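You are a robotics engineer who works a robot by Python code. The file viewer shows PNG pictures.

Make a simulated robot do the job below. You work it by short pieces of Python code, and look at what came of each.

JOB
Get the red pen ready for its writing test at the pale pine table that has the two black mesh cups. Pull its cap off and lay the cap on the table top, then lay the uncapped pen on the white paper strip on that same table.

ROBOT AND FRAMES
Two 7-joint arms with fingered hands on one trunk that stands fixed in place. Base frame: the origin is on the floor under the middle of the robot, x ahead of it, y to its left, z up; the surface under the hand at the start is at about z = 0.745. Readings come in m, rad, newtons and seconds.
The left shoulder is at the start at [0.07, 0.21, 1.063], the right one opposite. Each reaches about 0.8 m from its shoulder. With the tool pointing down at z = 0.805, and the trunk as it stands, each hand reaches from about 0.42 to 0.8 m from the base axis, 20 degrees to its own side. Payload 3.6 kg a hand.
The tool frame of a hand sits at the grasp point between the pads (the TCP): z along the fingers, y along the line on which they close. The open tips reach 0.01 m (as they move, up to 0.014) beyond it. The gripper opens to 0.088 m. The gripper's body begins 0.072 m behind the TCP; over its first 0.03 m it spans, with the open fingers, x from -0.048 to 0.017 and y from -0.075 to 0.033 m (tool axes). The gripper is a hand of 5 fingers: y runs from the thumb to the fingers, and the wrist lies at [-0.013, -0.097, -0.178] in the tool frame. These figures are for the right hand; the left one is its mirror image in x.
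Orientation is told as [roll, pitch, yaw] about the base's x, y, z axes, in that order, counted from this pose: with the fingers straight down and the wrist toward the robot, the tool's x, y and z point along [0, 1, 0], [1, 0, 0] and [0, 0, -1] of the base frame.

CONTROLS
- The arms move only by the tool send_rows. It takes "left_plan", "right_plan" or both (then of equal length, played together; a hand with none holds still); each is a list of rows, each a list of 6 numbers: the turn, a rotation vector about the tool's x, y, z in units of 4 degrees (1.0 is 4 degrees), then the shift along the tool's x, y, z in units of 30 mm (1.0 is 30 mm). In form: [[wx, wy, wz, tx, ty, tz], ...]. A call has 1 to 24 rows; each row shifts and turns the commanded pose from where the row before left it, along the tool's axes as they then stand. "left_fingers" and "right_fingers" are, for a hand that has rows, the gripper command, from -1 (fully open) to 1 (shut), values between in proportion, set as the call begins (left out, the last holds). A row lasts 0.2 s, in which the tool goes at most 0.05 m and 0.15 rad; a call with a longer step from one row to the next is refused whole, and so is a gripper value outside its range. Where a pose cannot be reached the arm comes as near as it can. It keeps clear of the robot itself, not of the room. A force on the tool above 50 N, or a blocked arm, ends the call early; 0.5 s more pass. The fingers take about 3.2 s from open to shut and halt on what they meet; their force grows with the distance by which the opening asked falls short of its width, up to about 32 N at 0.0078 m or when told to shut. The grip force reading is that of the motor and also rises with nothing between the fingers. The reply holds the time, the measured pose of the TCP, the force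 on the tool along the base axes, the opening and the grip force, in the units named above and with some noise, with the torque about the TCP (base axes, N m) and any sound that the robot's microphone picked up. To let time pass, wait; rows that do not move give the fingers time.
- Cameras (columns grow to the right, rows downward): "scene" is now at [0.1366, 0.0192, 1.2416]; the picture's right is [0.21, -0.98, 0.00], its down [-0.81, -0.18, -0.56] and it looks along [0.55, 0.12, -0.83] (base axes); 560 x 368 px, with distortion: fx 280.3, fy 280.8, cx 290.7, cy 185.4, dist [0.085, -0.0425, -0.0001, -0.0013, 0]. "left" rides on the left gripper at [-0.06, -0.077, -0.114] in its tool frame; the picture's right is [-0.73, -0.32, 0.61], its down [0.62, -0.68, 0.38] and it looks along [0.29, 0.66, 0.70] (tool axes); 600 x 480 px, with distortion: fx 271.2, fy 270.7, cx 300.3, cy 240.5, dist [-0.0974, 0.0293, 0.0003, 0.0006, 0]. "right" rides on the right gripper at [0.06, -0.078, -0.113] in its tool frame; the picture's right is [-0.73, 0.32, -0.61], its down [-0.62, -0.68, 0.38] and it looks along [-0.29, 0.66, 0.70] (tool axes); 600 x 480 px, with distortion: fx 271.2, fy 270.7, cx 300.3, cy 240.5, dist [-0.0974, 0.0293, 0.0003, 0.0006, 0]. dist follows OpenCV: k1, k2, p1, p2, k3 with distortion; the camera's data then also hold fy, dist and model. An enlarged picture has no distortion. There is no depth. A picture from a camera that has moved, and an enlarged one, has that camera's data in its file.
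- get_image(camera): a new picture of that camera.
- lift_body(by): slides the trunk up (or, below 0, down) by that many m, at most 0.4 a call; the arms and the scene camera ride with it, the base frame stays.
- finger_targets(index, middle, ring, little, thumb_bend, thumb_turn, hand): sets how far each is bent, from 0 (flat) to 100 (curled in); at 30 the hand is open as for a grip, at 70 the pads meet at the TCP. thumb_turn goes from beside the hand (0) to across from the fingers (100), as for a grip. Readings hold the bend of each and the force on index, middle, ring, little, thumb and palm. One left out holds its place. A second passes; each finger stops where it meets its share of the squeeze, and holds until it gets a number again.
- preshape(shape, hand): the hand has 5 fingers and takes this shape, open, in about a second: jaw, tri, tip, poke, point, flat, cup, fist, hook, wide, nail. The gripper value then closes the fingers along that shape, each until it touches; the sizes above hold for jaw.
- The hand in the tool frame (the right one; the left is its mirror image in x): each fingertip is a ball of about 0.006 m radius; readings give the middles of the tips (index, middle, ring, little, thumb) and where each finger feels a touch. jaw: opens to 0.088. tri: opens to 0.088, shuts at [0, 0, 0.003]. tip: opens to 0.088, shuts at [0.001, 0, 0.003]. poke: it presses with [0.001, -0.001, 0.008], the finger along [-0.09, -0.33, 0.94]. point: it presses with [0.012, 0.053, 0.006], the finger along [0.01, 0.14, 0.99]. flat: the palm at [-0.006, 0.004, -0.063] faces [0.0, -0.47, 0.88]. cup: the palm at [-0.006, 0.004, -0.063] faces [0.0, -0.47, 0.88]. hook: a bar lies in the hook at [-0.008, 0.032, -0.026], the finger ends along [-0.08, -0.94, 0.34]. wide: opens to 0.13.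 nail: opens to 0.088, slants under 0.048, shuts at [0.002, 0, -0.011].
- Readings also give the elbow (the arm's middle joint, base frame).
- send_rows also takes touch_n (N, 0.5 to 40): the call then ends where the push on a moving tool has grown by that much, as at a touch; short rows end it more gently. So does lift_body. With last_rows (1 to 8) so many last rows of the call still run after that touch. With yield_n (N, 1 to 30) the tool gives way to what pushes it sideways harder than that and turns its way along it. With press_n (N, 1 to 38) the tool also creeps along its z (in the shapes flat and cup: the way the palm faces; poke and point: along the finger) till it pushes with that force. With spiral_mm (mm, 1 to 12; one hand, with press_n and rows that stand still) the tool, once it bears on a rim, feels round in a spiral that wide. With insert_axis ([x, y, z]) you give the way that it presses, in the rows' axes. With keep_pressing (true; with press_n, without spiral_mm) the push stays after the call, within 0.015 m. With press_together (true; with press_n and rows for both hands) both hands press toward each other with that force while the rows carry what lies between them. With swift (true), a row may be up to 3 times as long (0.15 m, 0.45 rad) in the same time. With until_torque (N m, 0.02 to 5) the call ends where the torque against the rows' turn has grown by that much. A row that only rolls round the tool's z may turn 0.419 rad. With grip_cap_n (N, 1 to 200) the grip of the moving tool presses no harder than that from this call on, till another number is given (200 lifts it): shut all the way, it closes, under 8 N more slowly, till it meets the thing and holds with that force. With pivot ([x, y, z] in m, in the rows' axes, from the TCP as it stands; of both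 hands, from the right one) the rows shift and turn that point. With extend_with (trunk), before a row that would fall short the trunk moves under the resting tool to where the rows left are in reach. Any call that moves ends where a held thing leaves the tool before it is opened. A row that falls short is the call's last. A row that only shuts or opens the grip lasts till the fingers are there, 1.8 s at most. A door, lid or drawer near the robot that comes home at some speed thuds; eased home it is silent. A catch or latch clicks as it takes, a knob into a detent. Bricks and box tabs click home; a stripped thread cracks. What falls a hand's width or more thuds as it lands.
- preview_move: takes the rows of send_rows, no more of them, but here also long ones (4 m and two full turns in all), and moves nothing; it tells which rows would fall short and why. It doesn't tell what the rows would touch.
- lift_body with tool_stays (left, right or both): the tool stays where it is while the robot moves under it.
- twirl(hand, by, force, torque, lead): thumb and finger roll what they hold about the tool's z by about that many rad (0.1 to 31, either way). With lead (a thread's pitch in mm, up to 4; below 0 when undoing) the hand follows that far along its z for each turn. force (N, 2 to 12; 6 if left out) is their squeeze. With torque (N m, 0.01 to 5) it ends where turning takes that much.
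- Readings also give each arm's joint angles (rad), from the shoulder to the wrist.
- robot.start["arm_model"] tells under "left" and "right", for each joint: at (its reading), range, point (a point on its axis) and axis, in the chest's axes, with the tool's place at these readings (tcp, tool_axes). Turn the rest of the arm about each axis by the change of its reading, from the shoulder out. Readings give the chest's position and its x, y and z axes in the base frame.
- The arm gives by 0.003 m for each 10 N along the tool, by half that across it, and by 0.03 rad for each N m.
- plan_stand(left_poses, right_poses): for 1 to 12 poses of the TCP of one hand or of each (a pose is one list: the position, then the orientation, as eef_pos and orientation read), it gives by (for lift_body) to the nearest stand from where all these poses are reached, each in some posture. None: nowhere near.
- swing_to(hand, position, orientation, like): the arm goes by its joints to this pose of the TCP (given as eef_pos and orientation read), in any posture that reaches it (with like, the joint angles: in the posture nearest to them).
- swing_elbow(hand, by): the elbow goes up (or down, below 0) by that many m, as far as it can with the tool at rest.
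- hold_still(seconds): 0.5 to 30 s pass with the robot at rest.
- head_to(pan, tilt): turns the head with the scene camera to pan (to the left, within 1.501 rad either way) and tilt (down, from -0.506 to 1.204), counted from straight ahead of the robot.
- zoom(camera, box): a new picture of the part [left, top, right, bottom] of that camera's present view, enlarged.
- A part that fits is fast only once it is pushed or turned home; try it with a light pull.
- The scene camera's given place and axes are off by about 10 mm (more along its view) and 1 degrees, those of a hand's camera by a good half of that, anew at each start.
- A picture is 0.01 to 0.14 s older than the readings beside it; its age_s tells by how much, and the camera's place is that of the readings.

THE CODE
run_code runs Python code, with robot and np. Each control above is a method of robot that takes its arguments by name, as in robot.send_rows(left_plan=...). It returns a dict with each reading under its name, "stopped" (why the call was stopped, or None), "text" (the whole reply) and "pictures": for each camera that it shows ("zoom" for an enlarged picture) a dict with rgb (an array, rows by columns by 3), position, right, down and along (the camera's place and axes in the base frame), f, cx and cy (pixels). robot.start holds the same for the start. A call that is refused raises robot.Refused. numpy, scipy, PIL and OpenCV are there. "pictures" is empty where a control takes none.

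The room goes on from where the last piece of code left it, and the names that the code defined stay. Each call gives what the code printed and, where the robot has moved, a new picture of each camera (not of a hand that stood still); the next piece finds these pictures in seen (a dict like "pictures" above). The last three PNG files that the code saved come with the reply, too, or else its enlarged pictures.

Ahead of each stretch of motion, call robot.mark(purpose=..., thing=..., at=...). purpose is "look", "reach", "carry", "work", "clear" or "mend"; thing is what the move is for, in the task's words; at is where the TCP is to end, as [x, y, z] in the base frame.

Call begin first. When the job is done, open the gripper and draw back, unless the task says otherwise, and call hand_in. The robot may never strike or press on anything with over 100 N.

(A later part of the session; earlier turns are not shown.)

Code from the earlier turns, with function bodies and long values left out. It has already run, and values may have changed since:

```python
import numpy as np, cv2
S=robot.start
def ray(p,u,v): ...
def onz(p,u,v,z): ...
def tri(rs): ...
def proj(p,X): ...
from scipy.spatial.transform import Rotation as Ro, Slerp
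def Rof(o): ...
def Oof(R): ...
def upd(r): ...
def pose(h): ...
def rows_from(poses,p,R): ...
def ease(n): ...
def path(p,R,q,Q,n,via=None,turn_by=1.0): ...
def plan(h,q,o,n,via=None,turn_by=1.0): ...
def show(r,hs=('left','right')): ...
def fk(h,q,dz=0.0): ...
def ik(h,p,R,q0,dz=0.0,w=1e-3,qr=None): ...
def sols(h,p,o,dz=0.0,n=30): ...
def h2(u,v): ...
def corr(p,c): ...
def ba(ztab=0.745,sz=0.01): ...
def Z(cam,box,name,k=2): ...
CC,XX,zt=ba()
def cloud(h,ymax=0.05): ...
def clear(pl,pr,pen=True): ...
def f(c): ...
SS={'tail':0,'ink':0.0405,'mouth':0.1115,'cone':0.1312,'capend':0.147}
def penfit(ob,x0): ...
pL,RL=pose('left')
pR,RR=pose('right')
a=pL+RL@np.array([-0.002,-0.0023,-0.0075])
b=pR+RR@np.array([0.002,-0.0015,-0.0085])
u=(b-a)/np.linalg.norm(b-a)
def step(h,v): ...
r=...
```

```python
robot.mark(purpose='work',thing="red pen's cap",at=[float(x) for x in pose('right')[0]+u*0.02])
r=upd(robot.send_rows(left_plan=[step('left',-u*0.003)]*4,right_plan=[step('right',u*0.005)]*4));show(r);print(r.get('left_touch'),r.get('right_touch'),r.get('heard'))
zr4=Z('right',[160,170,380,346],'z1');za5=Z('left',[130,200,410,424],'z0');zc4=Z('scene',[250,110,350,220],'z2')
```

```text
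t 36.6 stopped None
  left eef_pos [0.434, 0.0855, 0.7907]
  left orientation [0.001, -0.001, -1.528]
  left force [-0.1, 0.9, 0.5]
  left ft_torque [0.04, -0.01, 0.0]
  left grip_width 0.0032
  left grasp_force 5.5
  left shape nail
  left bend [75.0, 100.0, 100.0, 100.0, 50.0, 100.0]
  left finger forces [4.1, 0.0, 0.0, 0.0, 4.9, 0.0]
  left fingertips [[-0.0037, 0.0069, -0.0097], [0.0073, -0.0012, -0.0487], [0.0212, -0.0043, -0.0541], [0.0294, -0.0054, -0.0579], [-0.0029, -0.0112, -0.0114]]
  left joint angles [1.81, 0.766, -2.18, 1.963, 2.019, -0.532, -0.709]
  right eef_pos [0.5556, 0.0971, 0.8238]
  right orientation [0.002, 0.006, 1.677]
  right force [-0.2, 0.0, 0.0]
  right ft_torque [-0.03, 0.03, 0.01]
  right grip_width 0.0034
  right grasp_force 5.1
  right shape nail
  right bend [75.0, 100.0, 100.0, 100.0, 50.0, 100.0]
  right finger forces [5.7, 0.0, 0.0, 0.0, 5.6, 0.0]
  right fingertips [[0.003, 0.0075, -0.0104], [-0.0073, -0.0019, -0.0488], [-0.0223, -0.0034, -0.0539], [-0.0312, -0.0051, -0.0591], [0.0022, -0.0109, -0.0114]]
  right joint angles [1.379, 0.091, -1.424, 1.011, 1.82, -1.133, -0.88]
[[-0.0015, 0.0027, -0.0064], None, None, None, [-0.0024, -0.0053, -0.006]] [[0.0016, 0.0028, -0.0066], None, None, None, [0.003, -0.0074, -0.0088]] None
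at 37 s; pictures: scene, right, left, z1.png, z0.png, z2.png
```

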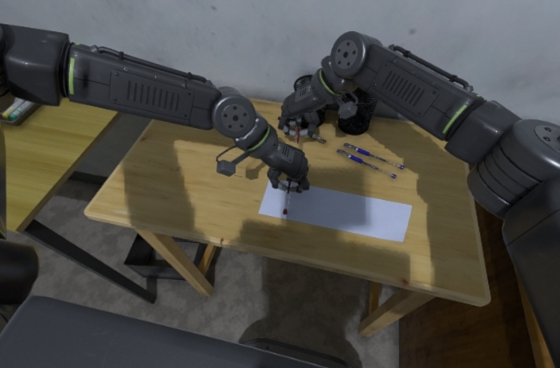

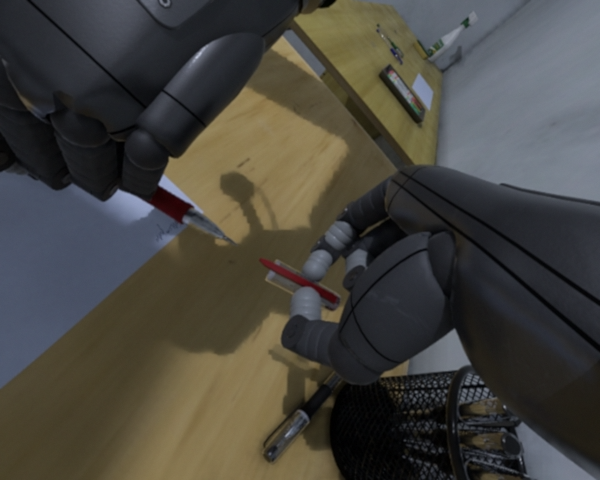

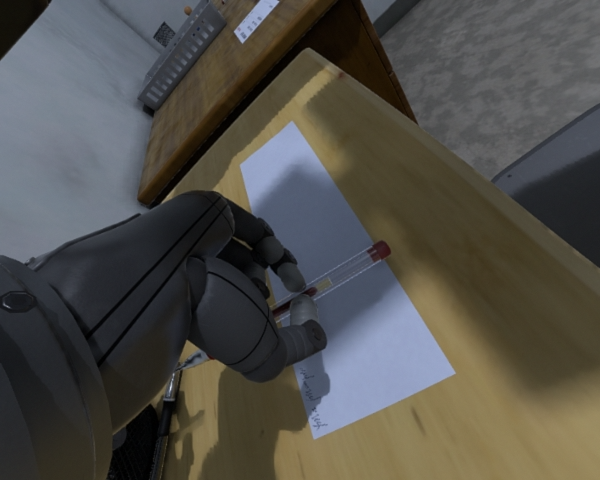

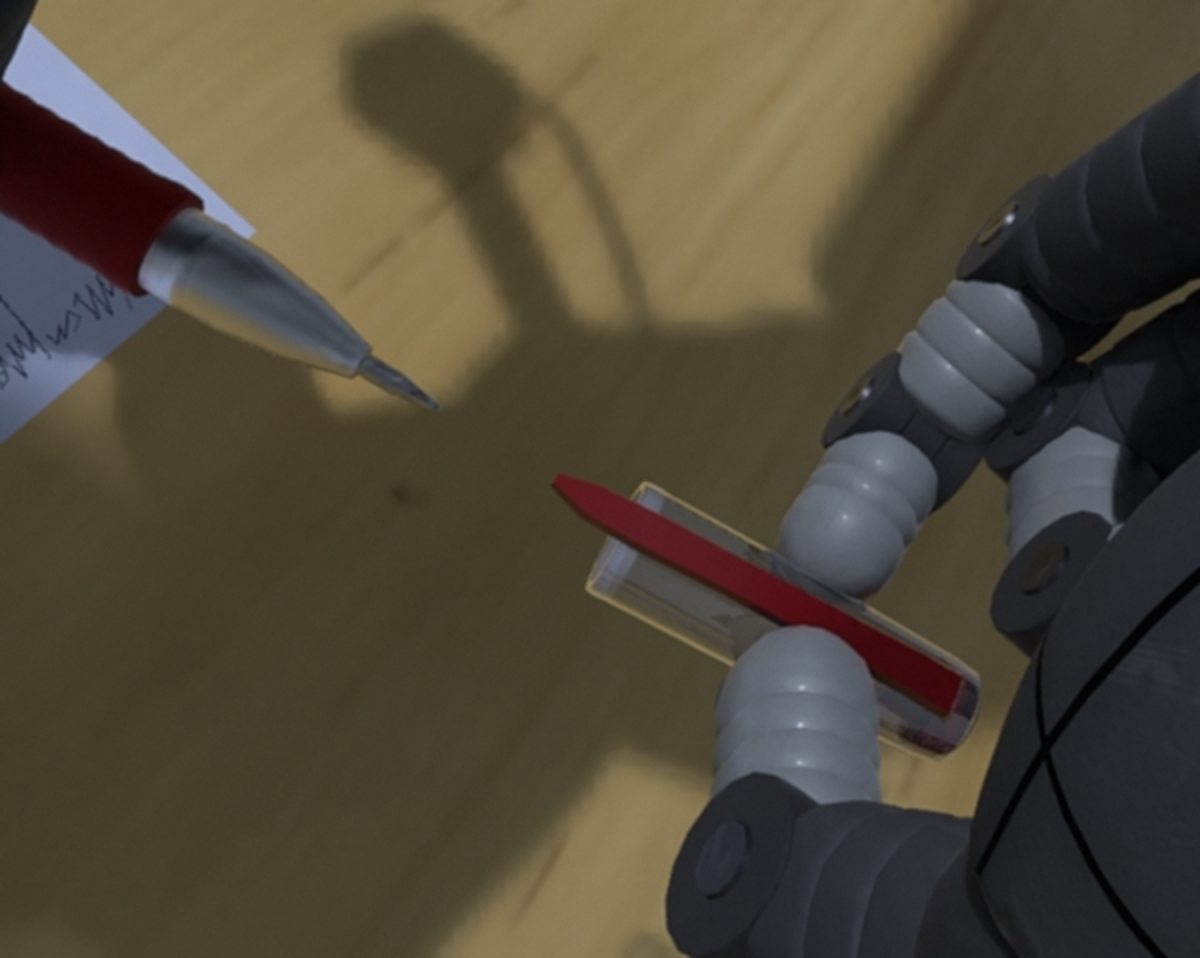

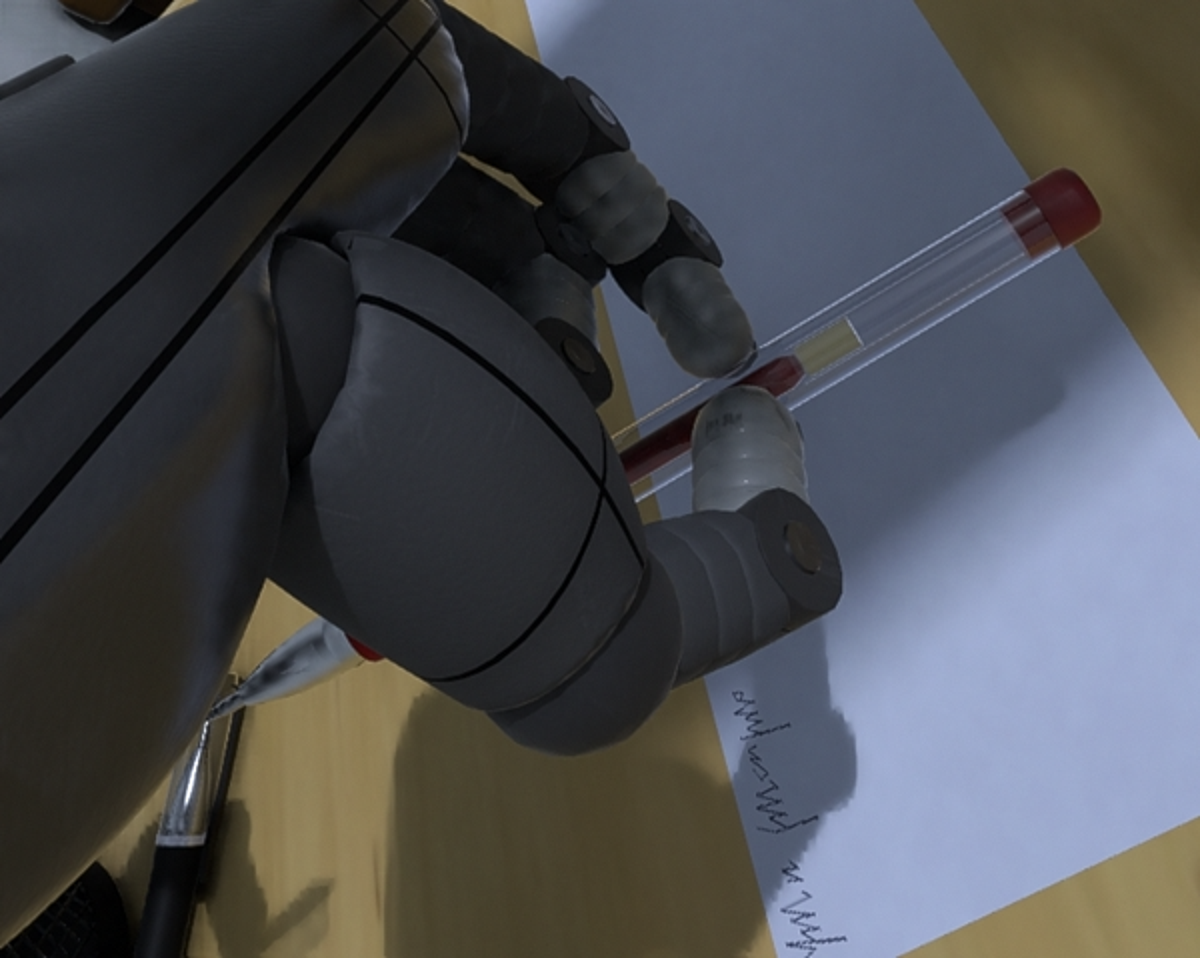

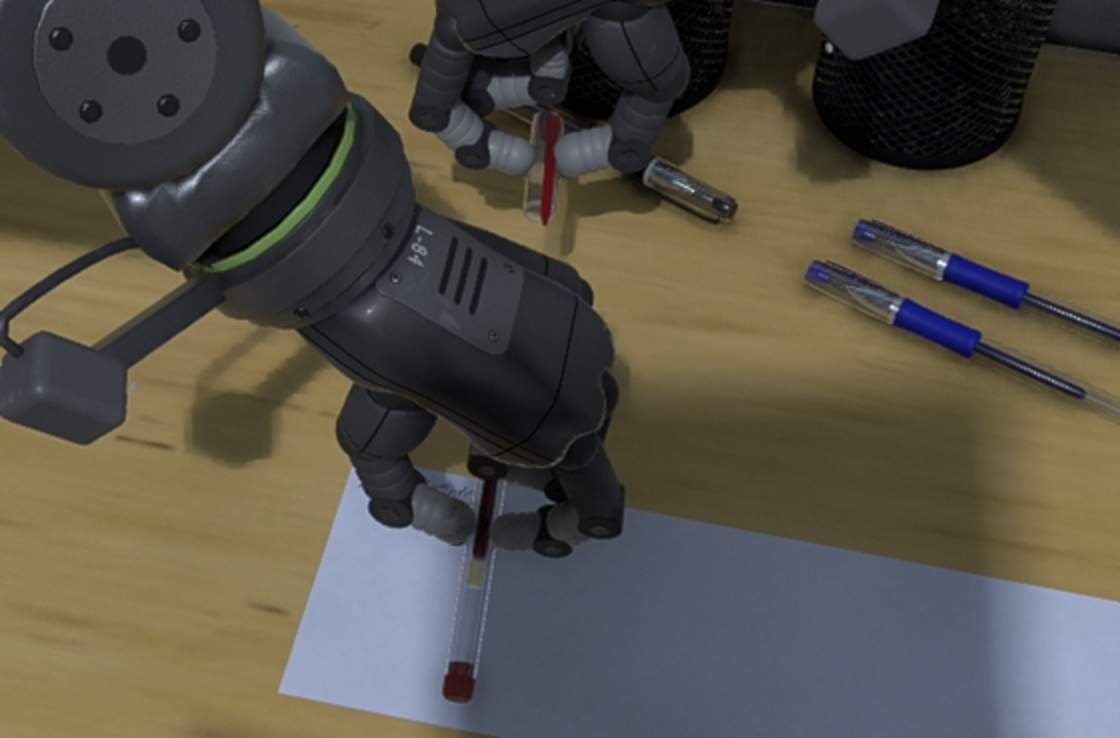

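```python
pL,RL=pose('left');pR,RR=pose('right')
A=corr(za5,CC['left']);D=corr(zr4,CC['right']);B=corr(zc4,CC['scene'])
cp={}
for n,a,b in [('mouth',(617,537),(540,213)),('end',(962,718),(548,112))]:
    x,e=tri([ray(D,*h2(*a)),ray(B,*h2(*b))]);cp[n]=RR.T@(x-pR);print(n,cp[n],e)
d=cp['end']-cp['mouth'];print(np.linalg.norm(d),d/np.linalg.norm(d))
SS['nib']=0.139
t0,up=penfit([('tail',A,(1063,207)),('ink',A,(800,366)),('tail',B,(458,685)),('ink',B,(480,556)),('mouth',A,(357,640)),('cone',A,(242,694)),('mouth',D,(168,250)),('cone',D,(363,362)),('nib',D,(438,407))],np.r_[0.385,0.08,0.785,0.05,0.27])
penL=(RL.T@(t0-pL),RL.T@up);print(penL)
Qc=Rof([0,0,np.radians(72)])@Ro.from_rotvec([0,np.radians(14),0]).as_matrix();print('cap dir',Qc@d/np.linalg.norm(d))
cc=np.array([0.002,-0.002,-0.0082])
gc=np.array([0.548,0.062,0.744+0.0057+0.006])-Qc@cc;print(gc)
pr=path(pR,RR,gc,Qc,10,via=[[0.562,0.075,0.80]],turn_by=0.9);rp=rows_from(pr,pR,RR)
print(clear([(pL,RL)]*10,pr))
print(robot.preview_move(right_plan=rp)['text'])
```

```text
mouth [ 0.0187 -0.0022 -0.001 ] [np.float64(0.0010606399548391838), np.float64(0.0010606399548391031)]
end [-0.0161 -0.0014 -0.012 ] [np.float64(0.0009390944896161768), np.float64(0.0009390944896162282)]
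0.03651787705301518 [-0.9536  0.0222 -0.3001]
tail [0.3836 0.0831 0.7844] yaw,pitch [ 4.819  14.3737] res [0.0005 0.001  0.0005 0.0007 0.0008 0.0014 0.0003 0.0007 0.0008]
(array([-0.0505,  0.0002,  0.0063]), array([ 0.9681, -0.0398, -0.2473]))
cap dir [ 0.956  -0.2872  0.0605]
[0.5486 0.0639 0.7473]
[np.float64(0.014), np.float64(0.012), np.float64(0.009), np.float64(0.009), np.float64(0.009), np.float64(0.008), np.float64(0.008), np.float64(0.008), np.float64(0.008), np.float64(0.009)]
every row is in reach
right fingertips at the last pose, as now bent (base frame): [[0.55, 0.072, 0.757], [0.565, 0.057, 0.792], [0.579, 0.05, 0.793], [0.589, 0.046, 0.796], [0.545, 0.054, 0.757]]
at 37 s; pictures: scene
```

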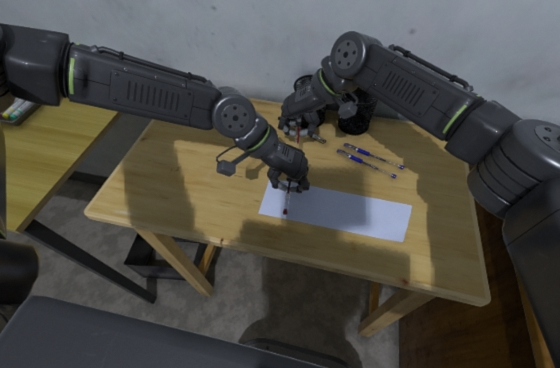

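```python
Qc=Rof([0,0,np.radians(74)])@Ro.from_rotvec([0,np.radians(16),0]).as_matrix()
cc=np.array([0.002,-0.002,-0.0075])
gc=np.array([0.55,0.062,0.744+0.0057+0.005])-Qc@cc;print(gc)
pr=path(pR,RR,gc,Qc,11,via=[[0.562,0.075,0.80]],turn_by=0.9);rp=rows_from(pr,pR,RR)
Ql1=Rof([0,0,np.radians(-55)])@Ro.from_rotvec([0,np.radians(-3),0]).as_matrix()
pl=path(pL,RL,[0.428,0.088,0.785],Ql1,11);lp=rows_from(pl,pL,RL)
print(clear(pl,pr))
print(robot.preview_move(left_plan=lp,right_plan=rp)['text'])
Qf=Rof([0,0,np.radians(-3)])@Ro.from_rotvec([0,np.radians(-14.3),0]).as_matrix();print(Qf@penL[1])
pl2=path(*pl[-1],[0.436,0.0,0.742],Qf,12)
print(robot.preview_move(left_plan=rows_from(pl+pl2,pL,RL))['text'])
```

```text
[0.5504 0.064  0.7469]
[np.float64(0.015), np.float64(0.013), np.float64(0.012), np.float64(0.014), np.float64(0.018), np.float64(0.023), np.float64(0.025), np.float64(0.027), np.float64(0.027), np.float64(0.029), np.float64(0.029)]
every row is in reach
left fingertips at the last pose, as now bent (base frame): [[0.428, 0.08, 0.795], [0.434, 0.094, 0.833], [0.445, 0.103, 0.838], [0.452, 0.11, 0.842], [0.419, 0.094, 0.796]]
right fingertips at the last pose, as now bent (base frame): [[0.552, 0.072, 0.757], [0.569, 0.057, 0.791], [0.583, 0.051, 0.792], [0.593, 0.047, 0.794], [0.548, 0.054, 0.757]]
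[0.0126 0.9999 0.0005]
every row is in reach
left fingertips at the last pose, as now bent (base frame): [[0.442, -0.003, 0.753], [0.435, 0.017, 0.787], [0.433, 0.033, 0.789], [0.433, 0.042, 0.791], [0.425, -0.001, 0.753]]
at 37 s; pictures: scene
```

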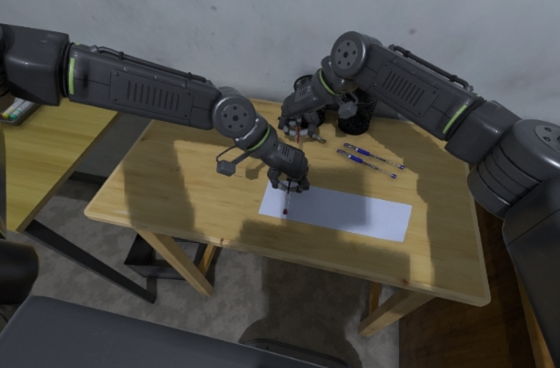

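```python
robot.mark(purpose='carry',thing="red pen's cap",at=[0.5504,0.064,0.742])
r=upd(robot.send_rows(left_plan=lp,right_plan=rp));show(r);print(r.get('left_touch'),r.get('right_touch'),r.get('heard'))
if r['stopped'] is None:
    r=upd(robot.send_rows(right_plan=[step('right',[0,0,-0.0011])]*7,touch_n=1.5));show(r,['right']);print(r.get('right_touch'),r.get('heard'))
zr4=Z('right',[200,210,380,354],'z1');zc4=Z('scene',[270,120,340,180],'z2')
```

```text
t 39.2 stopped None
  left eef_pos [0.4275, 0.0868, 0.7844]
  left orientation [-0.05, 0.002, -0.958]
  left force [1.1, -0.2, 0.0]
  left ft_torque [-0.01, 0.0, 0.0]
  left grip_width 0.0032
  left grasp_force 4.7
  left shape nail
  left bend [75.0, 100.0, 100.0, 100.0, 50.0, 100.0]
  left finger forces [4.0, 0.1, 0.0, 0.0, 4.9, 0.0]
  left fingertips [[-0.0037, 0.0069, -0.0097], [0.0073, -0.0012, -0.0487], [0.0212, -0.0043, -0.0541], [0.0294, -0.0054, -0.0579], [-0.0029, -0.0112, -0.0114]]
  left joint angles [1.745, 0.855, -2.128, 2.162, 1.096, -0.552, 0.592]
  right eef_pos [0.5502, 0.0641, 0.7448]
  right orientation [0.279, -0.003, 1.292]
  right force [0.8, 0.2, -0.1]
  right ft_torque [0.0, -0.03, -0.01]
  right grip_width 0.0034
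  right grasp_force 4.5
  right shape nail
  right bend [75.0, 100.0, 100.0, 100.0, 50.0, 100.0]
  right finger forces [5.7, 0.0, 0.1, 0.1, 5.5, 0.0]
  right fingertips [[0.003, 0.0075, -0.0104], [-0.0073, -0.0019, -0.0488], [-0.0223, -0.0034, -0.0539], [-0.0312, -0.0051, -0.0591], [0.0022, -0.0109, -0.0114]]
  right joint angles [1.218, 0.173, -1.424, 0.979, 1.831, -1.019, -0.604]
[[-0.0022, 0.0019, -0.0063], None, None, None, [-0.0025, -0.0055, -0.0064]] [[0.0003, 0.0034, -0.0065], None, None, None, [0.0028, -0.0075, -0.0078]] None
t 40.6 stopped stopped in row 5 (right hand): the force on the tool changed by as much as was asked; the commanded pose now lies on the row's line, as far along as the tool got
  right eef_pos [0.5501, 0.0647, 0.744]
  right orientation [0.279, -0.003, 1.292]
  right force [-0.4, 0.2, 1.2]
  right ft_torque [0.03, -0.01, 0.01]
  right grip_width 0.0038
  right grasp_force 5.1
  right shape nail
  right bend [75.0, 100.0, 100.0, 100.0, 50.0, 100.0]
  right finger forces [5.7, 0.0, 0.0, 0.0, 6.1, 0.0]
  right fingertips [[0.003, 0.0075, -0.0104], [-0.0073, -0.0019, -0.0488], [-0.0223, -0.0034, -0.0539], [-0.0312, -0.0051, -0.0591], [0.0022, -0.0109, -0.0114]]
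  right joint angles [1.215, 0.169, -1.422, 0.977, 1.827, -1.018, -0.606]
[[0.0012, 0.0036, -0.0068], None, None, None, [0.0032, -0.0065, -0.0087]] None
at 41 s; pictures: scene, right, left, z1.png, z2.png
```

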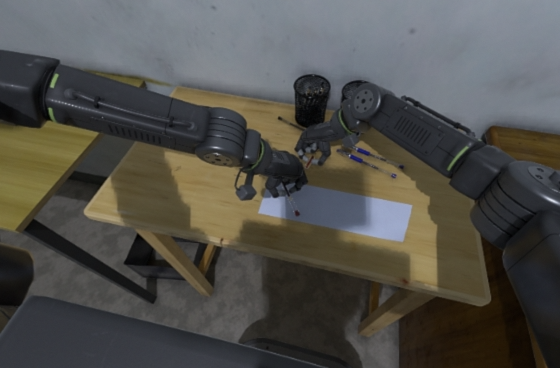

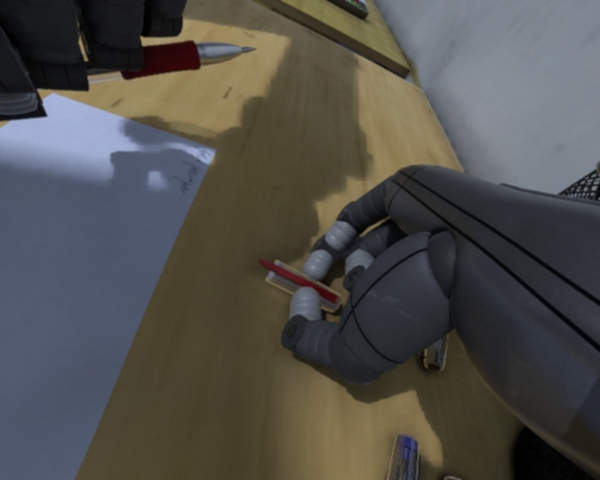

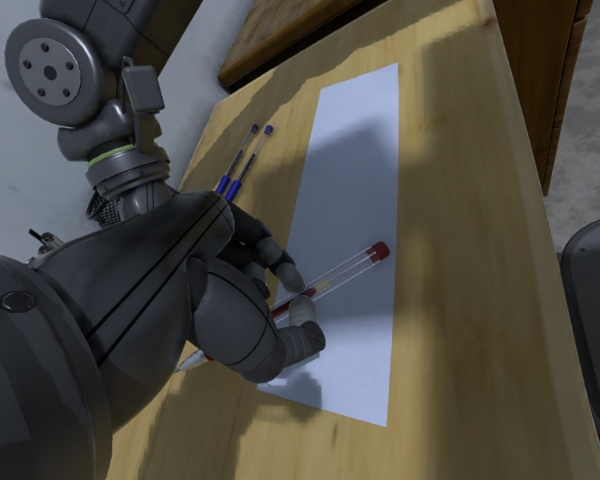

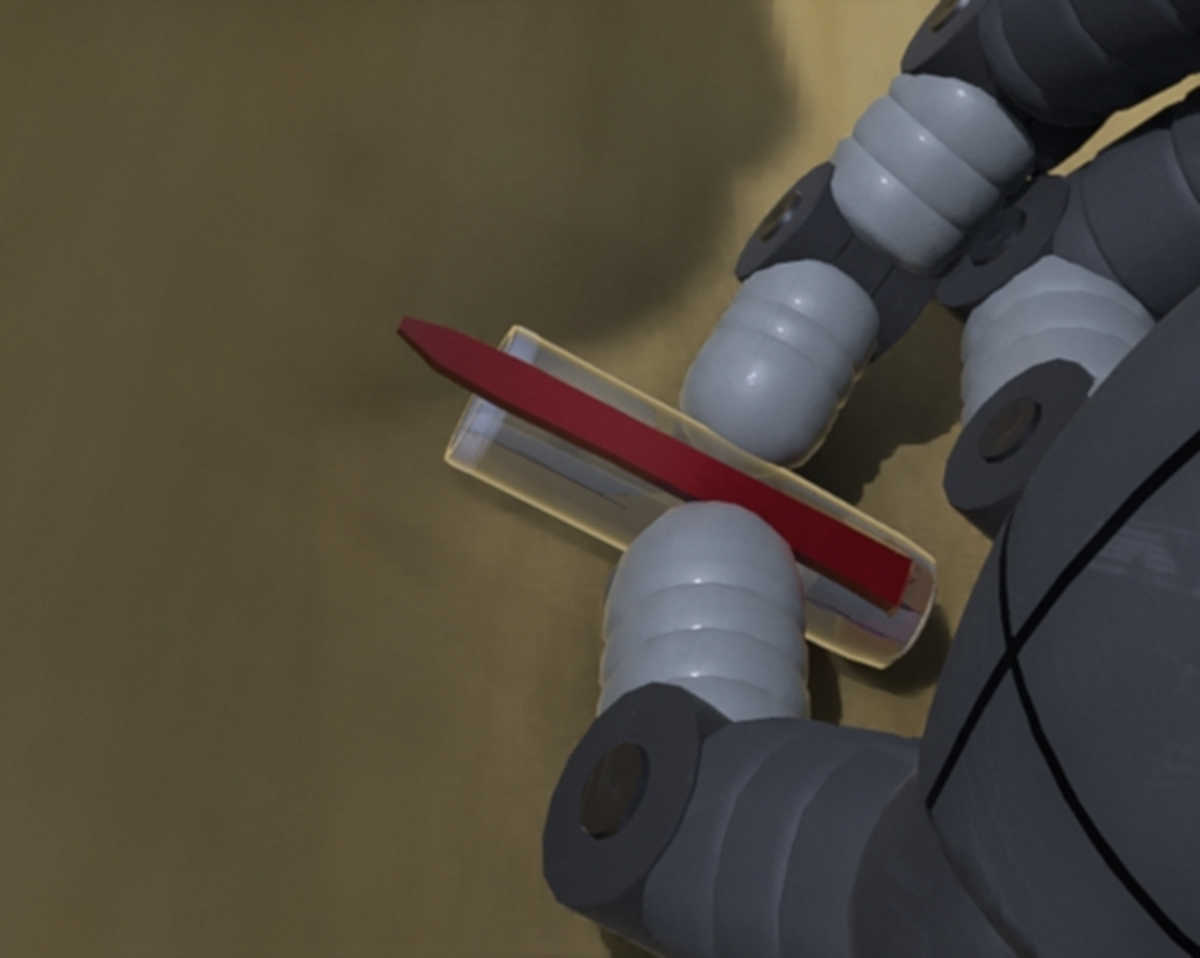

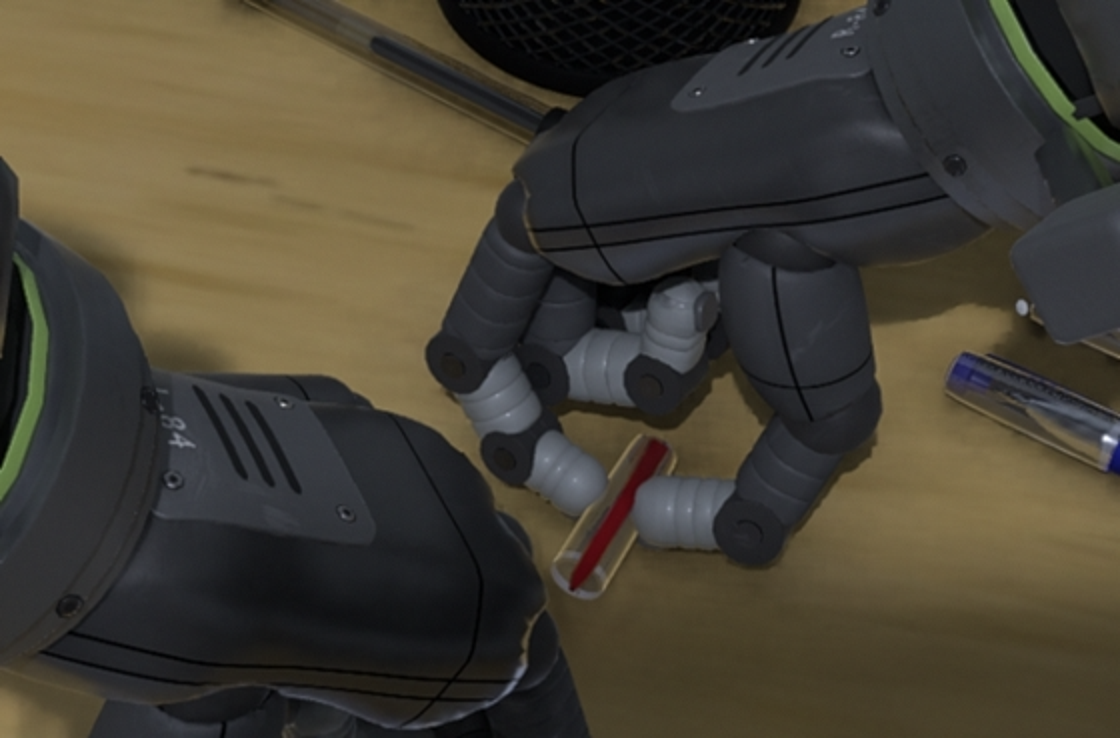

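```python
robot.mark(purpose='clear',thing="red pen's cap",at=[0.553,0.062,0.785])
r=upd(robot.send_rows(right_plan=[[0]*6]*4+[step('right',v) for v in ([0,0,0.002],[0,0,0.006],[0.001,0,0.013],[0.002,-0.003,0.02])],right_fingers=1-2*0.032/0.088));show(r);print(r.get('left_touch'),r.get('right_touch'),r.get('heard'))
zr4=Z('right',[170,210,380,378],'z1');zc4=Z('scene',[260,110,370,200],'z2')
```

```text
t 43.8 stopped None
  left eef_pos [0.4276, 0.0868, 0.7845]
  left orientation [-0.05, 0.002, -0.958]
  left force [-0.2, 0.4, 0.8]
  left ft_torque [-0.02, 0.0, 0.02]
  left grip_width 0.0035
  left grasp_force 5.2
  left shape nail
  left bend [75.0, 100.0, 100.0, 100.0, 50.0, 100.0]
  left finger forces [4.5, 0.0, 0.1, 0.1, 5.0, 0.0]
  left fingertips [[-0.0037, 0.0062, -0.011], [0.0073, -0.0012, -0.0487], [0.0212, -0.0043, -0.0541], [0.0294, -0.0054, -0.0579], [-0.0029, -0.0112, -0.0114]]
  left joint angles [1.745, 0.855, -2.128, 2.161, 1.096, -0.552, 0.59]
  right eef_pos [0.553, 0.0609, 0.7831]
  right orientation [0.279, -0.003, 1.292]
  right force [0.3, -0.6, 0.9]
  right ft_torque [-0.01, -0.03, 0.0]
  right grip_width 0.0316
  right grasp_force 0.1
  right shape nail
  right bend [65.0, 93.0, 96.0, 97.0, 45.0, 100.0]
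  right finger forces [0.0, 0.0, 0.0, 0.1, 0.1, 0.0]
  right fingertips [[0.0006, 0.0216, -0.0103], [-0.0065, -0.0028, -0.0398], [-0.0202, -0.0056, -0.0469], [-0.0307, -0.0074, -0.0508], [0.0013, -0.023, -0.0108]]
  right joint angles [1.272, 0.202, -1.396, 1.044, 1.824, -1.068, -0.536]
[[0.0003, 0.0017, -0.007], None, None, None, [-0.0013, -0.0057, -0.0064]] None None
at 44 s; pictures: scene, right, z1.png, z2.png
```

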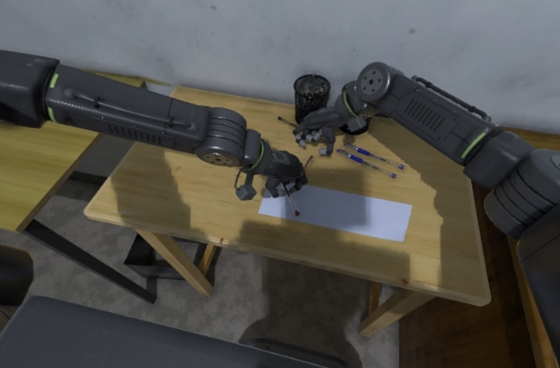

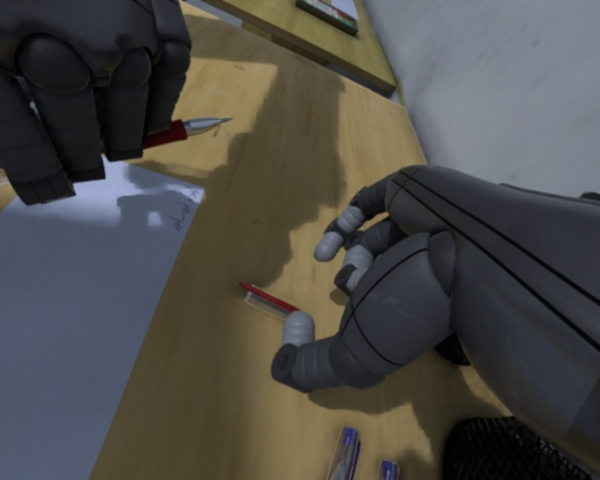

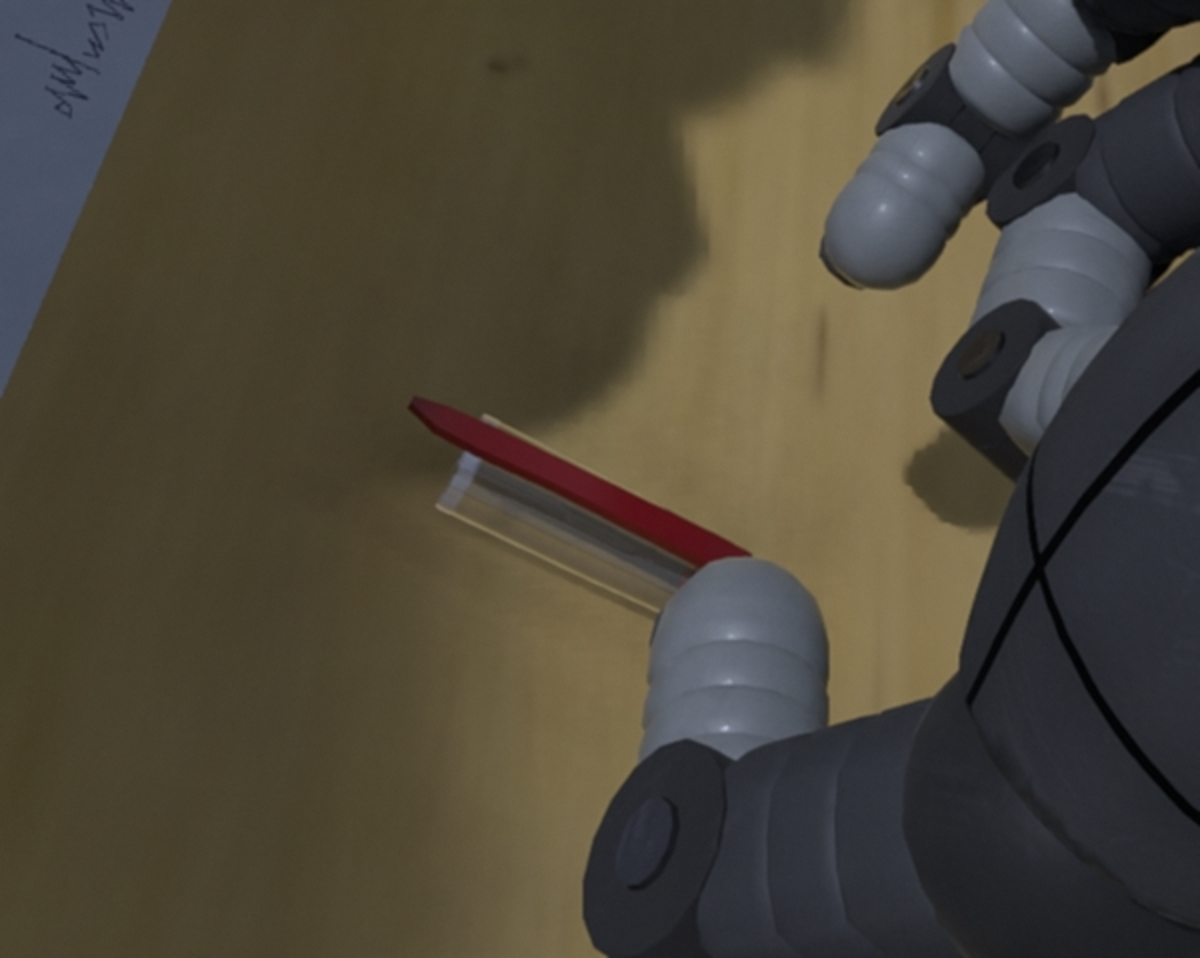

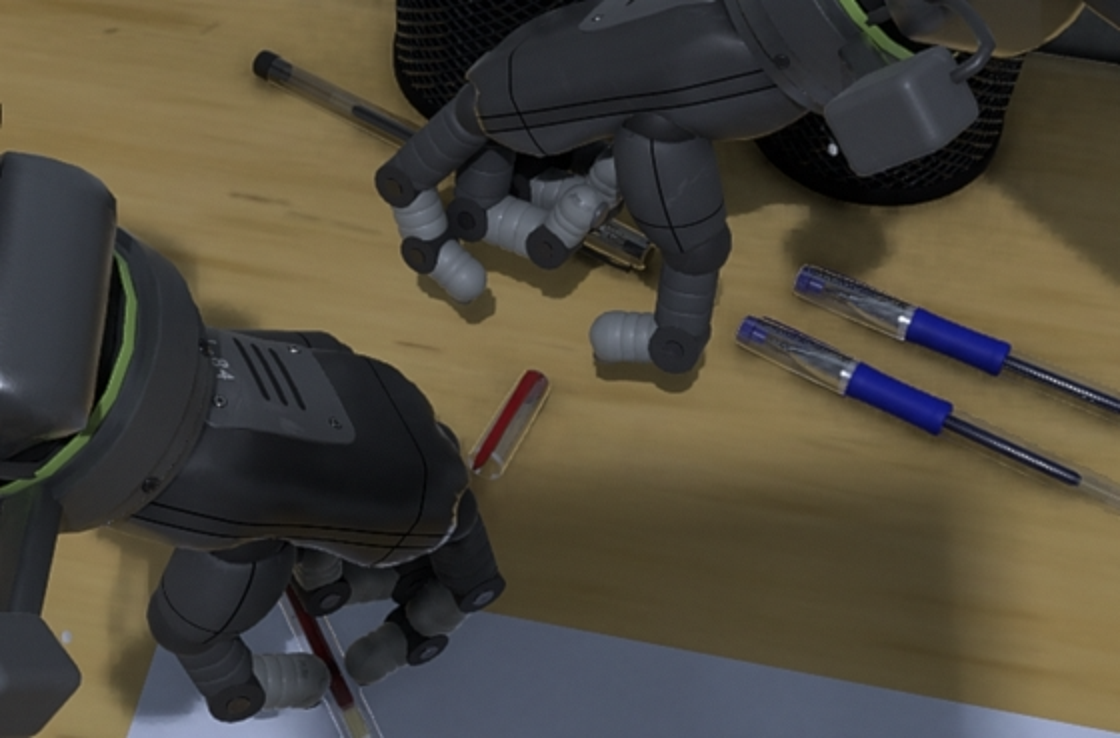

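```python
pL,RL=pose('left');pR,RR=pose('right')
pr=path(pR,RR,[0.50,-0.22,0.90],Rof([0,0,np.radians(50)]),14,via=[[0.56,0.0,0.88],[0.53,-0.14,0.90]]);rp=rows_from(pr,pR,RR)
pl=path(pL,RL,[0.439,0.0,0.750],Qf,14,via=[[0.425,0.075,0.782],[0.436,0.01,0.778]],turn_by=0.92);lp=rows_from(pl,pL,RL)
cl=clear(pl,pr);print(cl,'right max x',max((a+cloud('right')@A_.T)[:,0].max() for a,A_ in pr))
tx=robot.preview_move(left_plan=lp,right_plan=rp)['text'];print(tx)
if tx.startswith('every row') and min(cl)>0.02:
    robot.mark(purpose='carry',thing='uncapped red pen',at=[0.439,0.0,0.742])
    r=upd(robot.send_rows(left_plan=lp,right_plan=rp,right_fingers=-1));show(r);print(r.get('left_touch'),r.get('heard'))
    za5=Z('left',[130,200,410,424],'z0');zc4=Z('scene',[250,150,420,260],'z2')
```

```text
[np.float64(0.039), np.float64(0.044), np.float64(0.048), np.float64(0.054), np.float64(0.063), np.float64(0.074), np.float64(0.081), np.float64(0.087), np.float64(0.098), np.float64(0.115), np.float64(0.132), np.float64(0.15), np.float64(0.163), np.float64(0.172)] right max x 0.6401009880848887
every row is in reach
left fingertips at the last pose, as now bent (base frame): [[0.445, -0.001, 0.762], [0.438, 0.019, 0.795], [0.437, 0.034, 0.798], [0.437, 0.043, 0.799], [0.428, 0.0, 0.762]]
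right fingertips at the last pose, as now bent (base frame): [[0.512, -0.202, 0.911], [0.502, -0.226, 0.94], [0.511, -0.237, 0.947], [0.518, -0.245, 0.952], [0.484, -0.236, 0.911]]
t 47.8 stopped None
  left eef_pos [0.4391, -0.0009, 0.7522]
  left orientation [-0.249, 0.002, -0.058]
  left force [-1.3, 0.3, -0.2]
  left ft_torque [0.01, 0.0, 0.03]
  left grip_width 0.0044
  left grasp_force 4.7
  left shape nail
  left bend [75.0, 100.0, 100.0, 100.0, 50.0, 100.0]
  left finger forces [3.6, 0.1, 0.0, 0.0, 4.2, 0.0]
  left fingertips [[-0.0037, 0.0062, -0.011], [0.0073, -0.0012, -0.0487], [0.0212, -0.0043, -0.0541], [0.0294, -0.0054, -0.0579], [-0.0021, -0.0117, -0.0127]]
  left joint angles [1.306, 0.553, -1.791, 2.126, 0.492, -1.236, 1.841]
  right eef_pos [0.5005, -0.2187, 0.9]
  right orientation [0.006, -0.001, 0.873]
  right force [-0.1, -0.9, 0.0]
  right ft_torque [-0.03, 0.0, -0.01]
  right grip_width 0.0878
  right grasp_force 0.1
  right shape nail
  right bend [30.0, 93.0, 96.0, 97.0, 33.0, 97.0]
  right finger forces [0.0, 0.0, 0.0, 0.0, 0.0, 0.0]
  right fingertips [[-0.0001, 0.0486, 0.0019], [-0.0065, -0.0028, -0.0398], [-0.0202, -0.0056, -0.0469], [-0.0307, -0.0074, -0.0508], [-0.0008, -0.0502, 0.0002]]
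  right joint angles [1.433, 1.166, -1.347, 1.937, 1.635, -1.04, -0.124]
[[0.0003, 0.0018, -0.0069], None, None, None, [-0.0016, -0.0065, -0.0068]] None
at 48 s; pictures: scene, right, left, z0.png, z2.png
```

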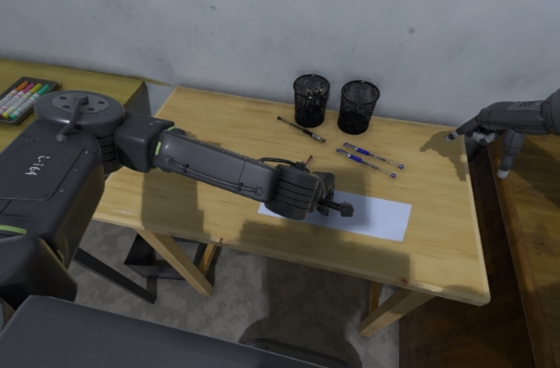

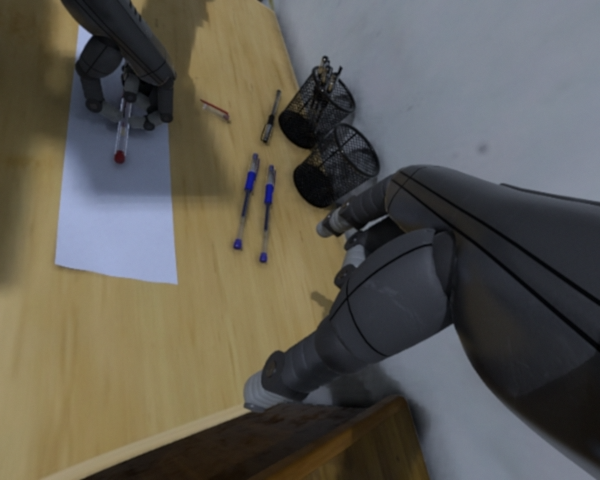

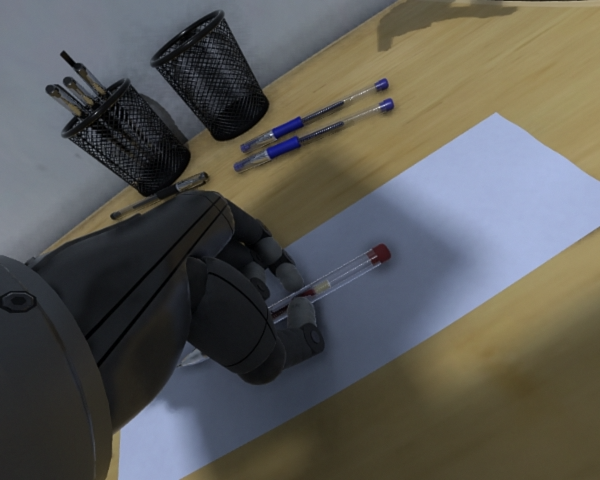

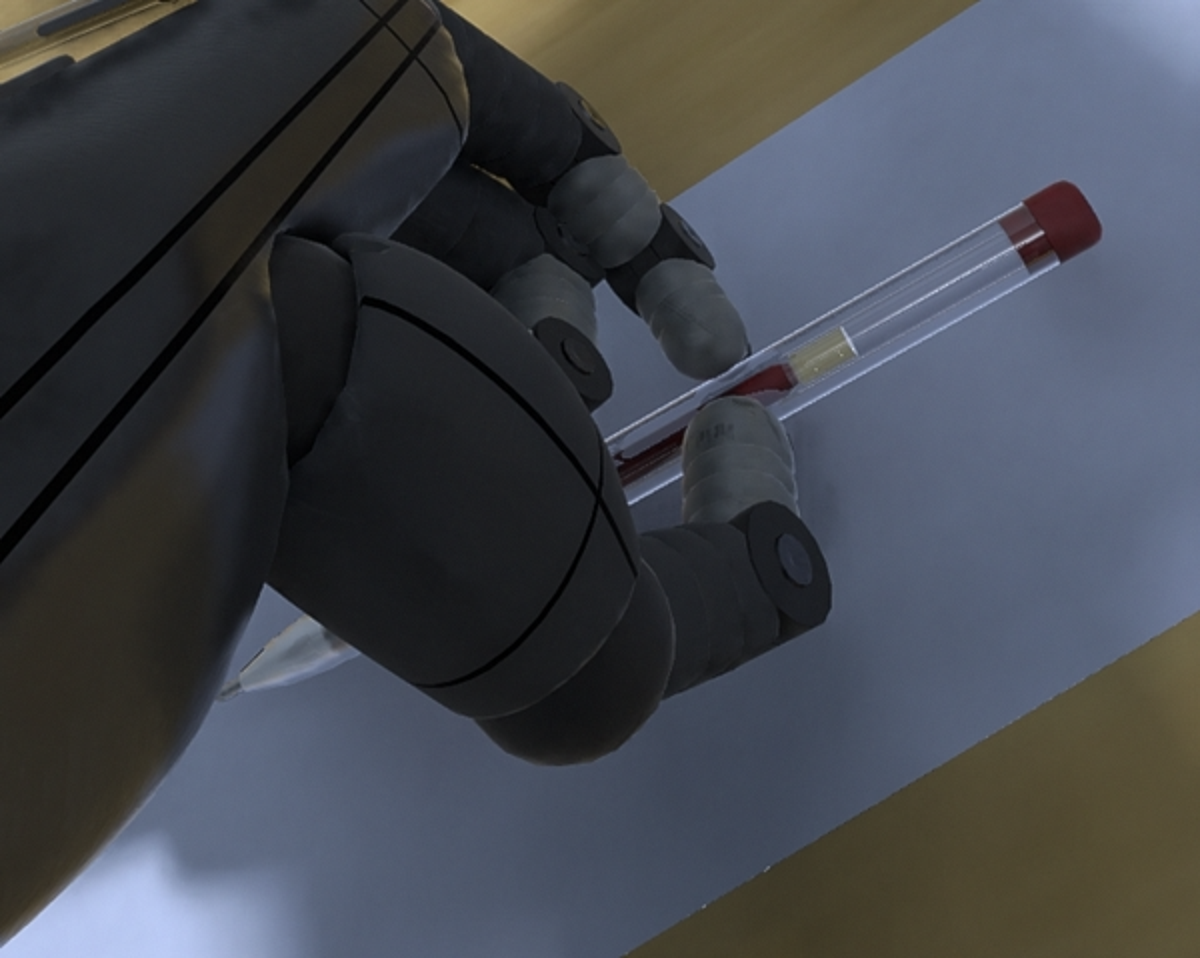

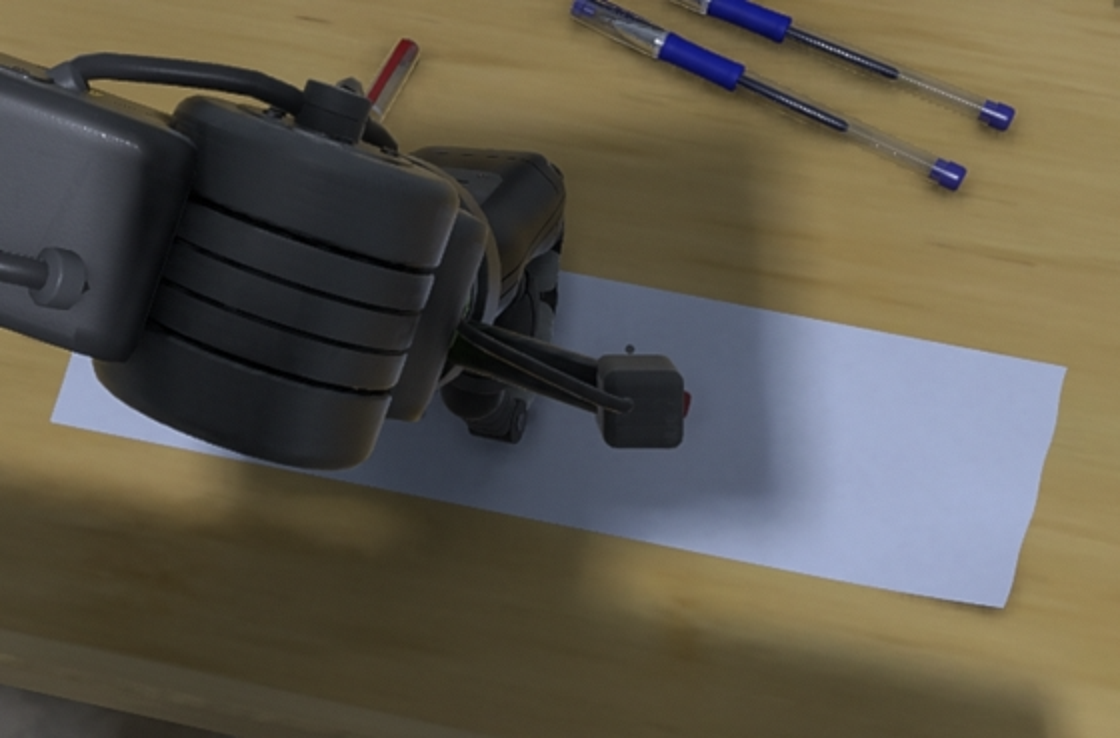

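```python
r=upd(robot.send_rows(left_plan=[step('left',[0,0,-d]) for d in [0.003,0.0025,0.002,0.001,0.001,0.001,0.001,0.001,0.001]],touch_n=1.5));show(r,['left']);print(r.get('left_touch'),r.get('heard'))
za5=Z('left',[130,200,410,424],'z0');zr=Z('right',[55,60,195,175],'z1')
```

```text
t 49.4 stopped stopped in row 6 (left hand): the force on the tool changed by as much as was asked; the commanded pose now lies on the row's line, as far along as the tool got
  left eef_pos [0.4395, 0.0, 0.7442]
  left orientation [-0.249, 0.002, -0.058]
  left force [0.2, -0.7, 0.1]
  left ft_torque [0.01, -0.03, 0.0]
  left grip_width 0.0049
  left grasp_force 5.0
  left shape nail
  left bend [75.0, 100.0, 100.0, 100.0, 50.0, 100.0]
  left finger forces [3.9, 0.0, 0.1, 0.1, 4.6, 0.1]
  left fingertips [[-0.0037, 0.0062, -0.011], [0.0073, -0.0012, -0.0487], [0.0212, -0.0043, -0.0541], [0.0294, -0.0054, -0.0579], [-0.0021, -0.0117, -0.0127]]
  left joint angles [1.286, 0.553, -1.796, 2.115, 0.471, -1.229, 1.841]
[[0.0009, 0.0013, -0.0066], None, None, None, [-0.0014, -0.0066, -0.0078]] None
at 49 s; pictures: scene, left, z0.png, z1.png
```

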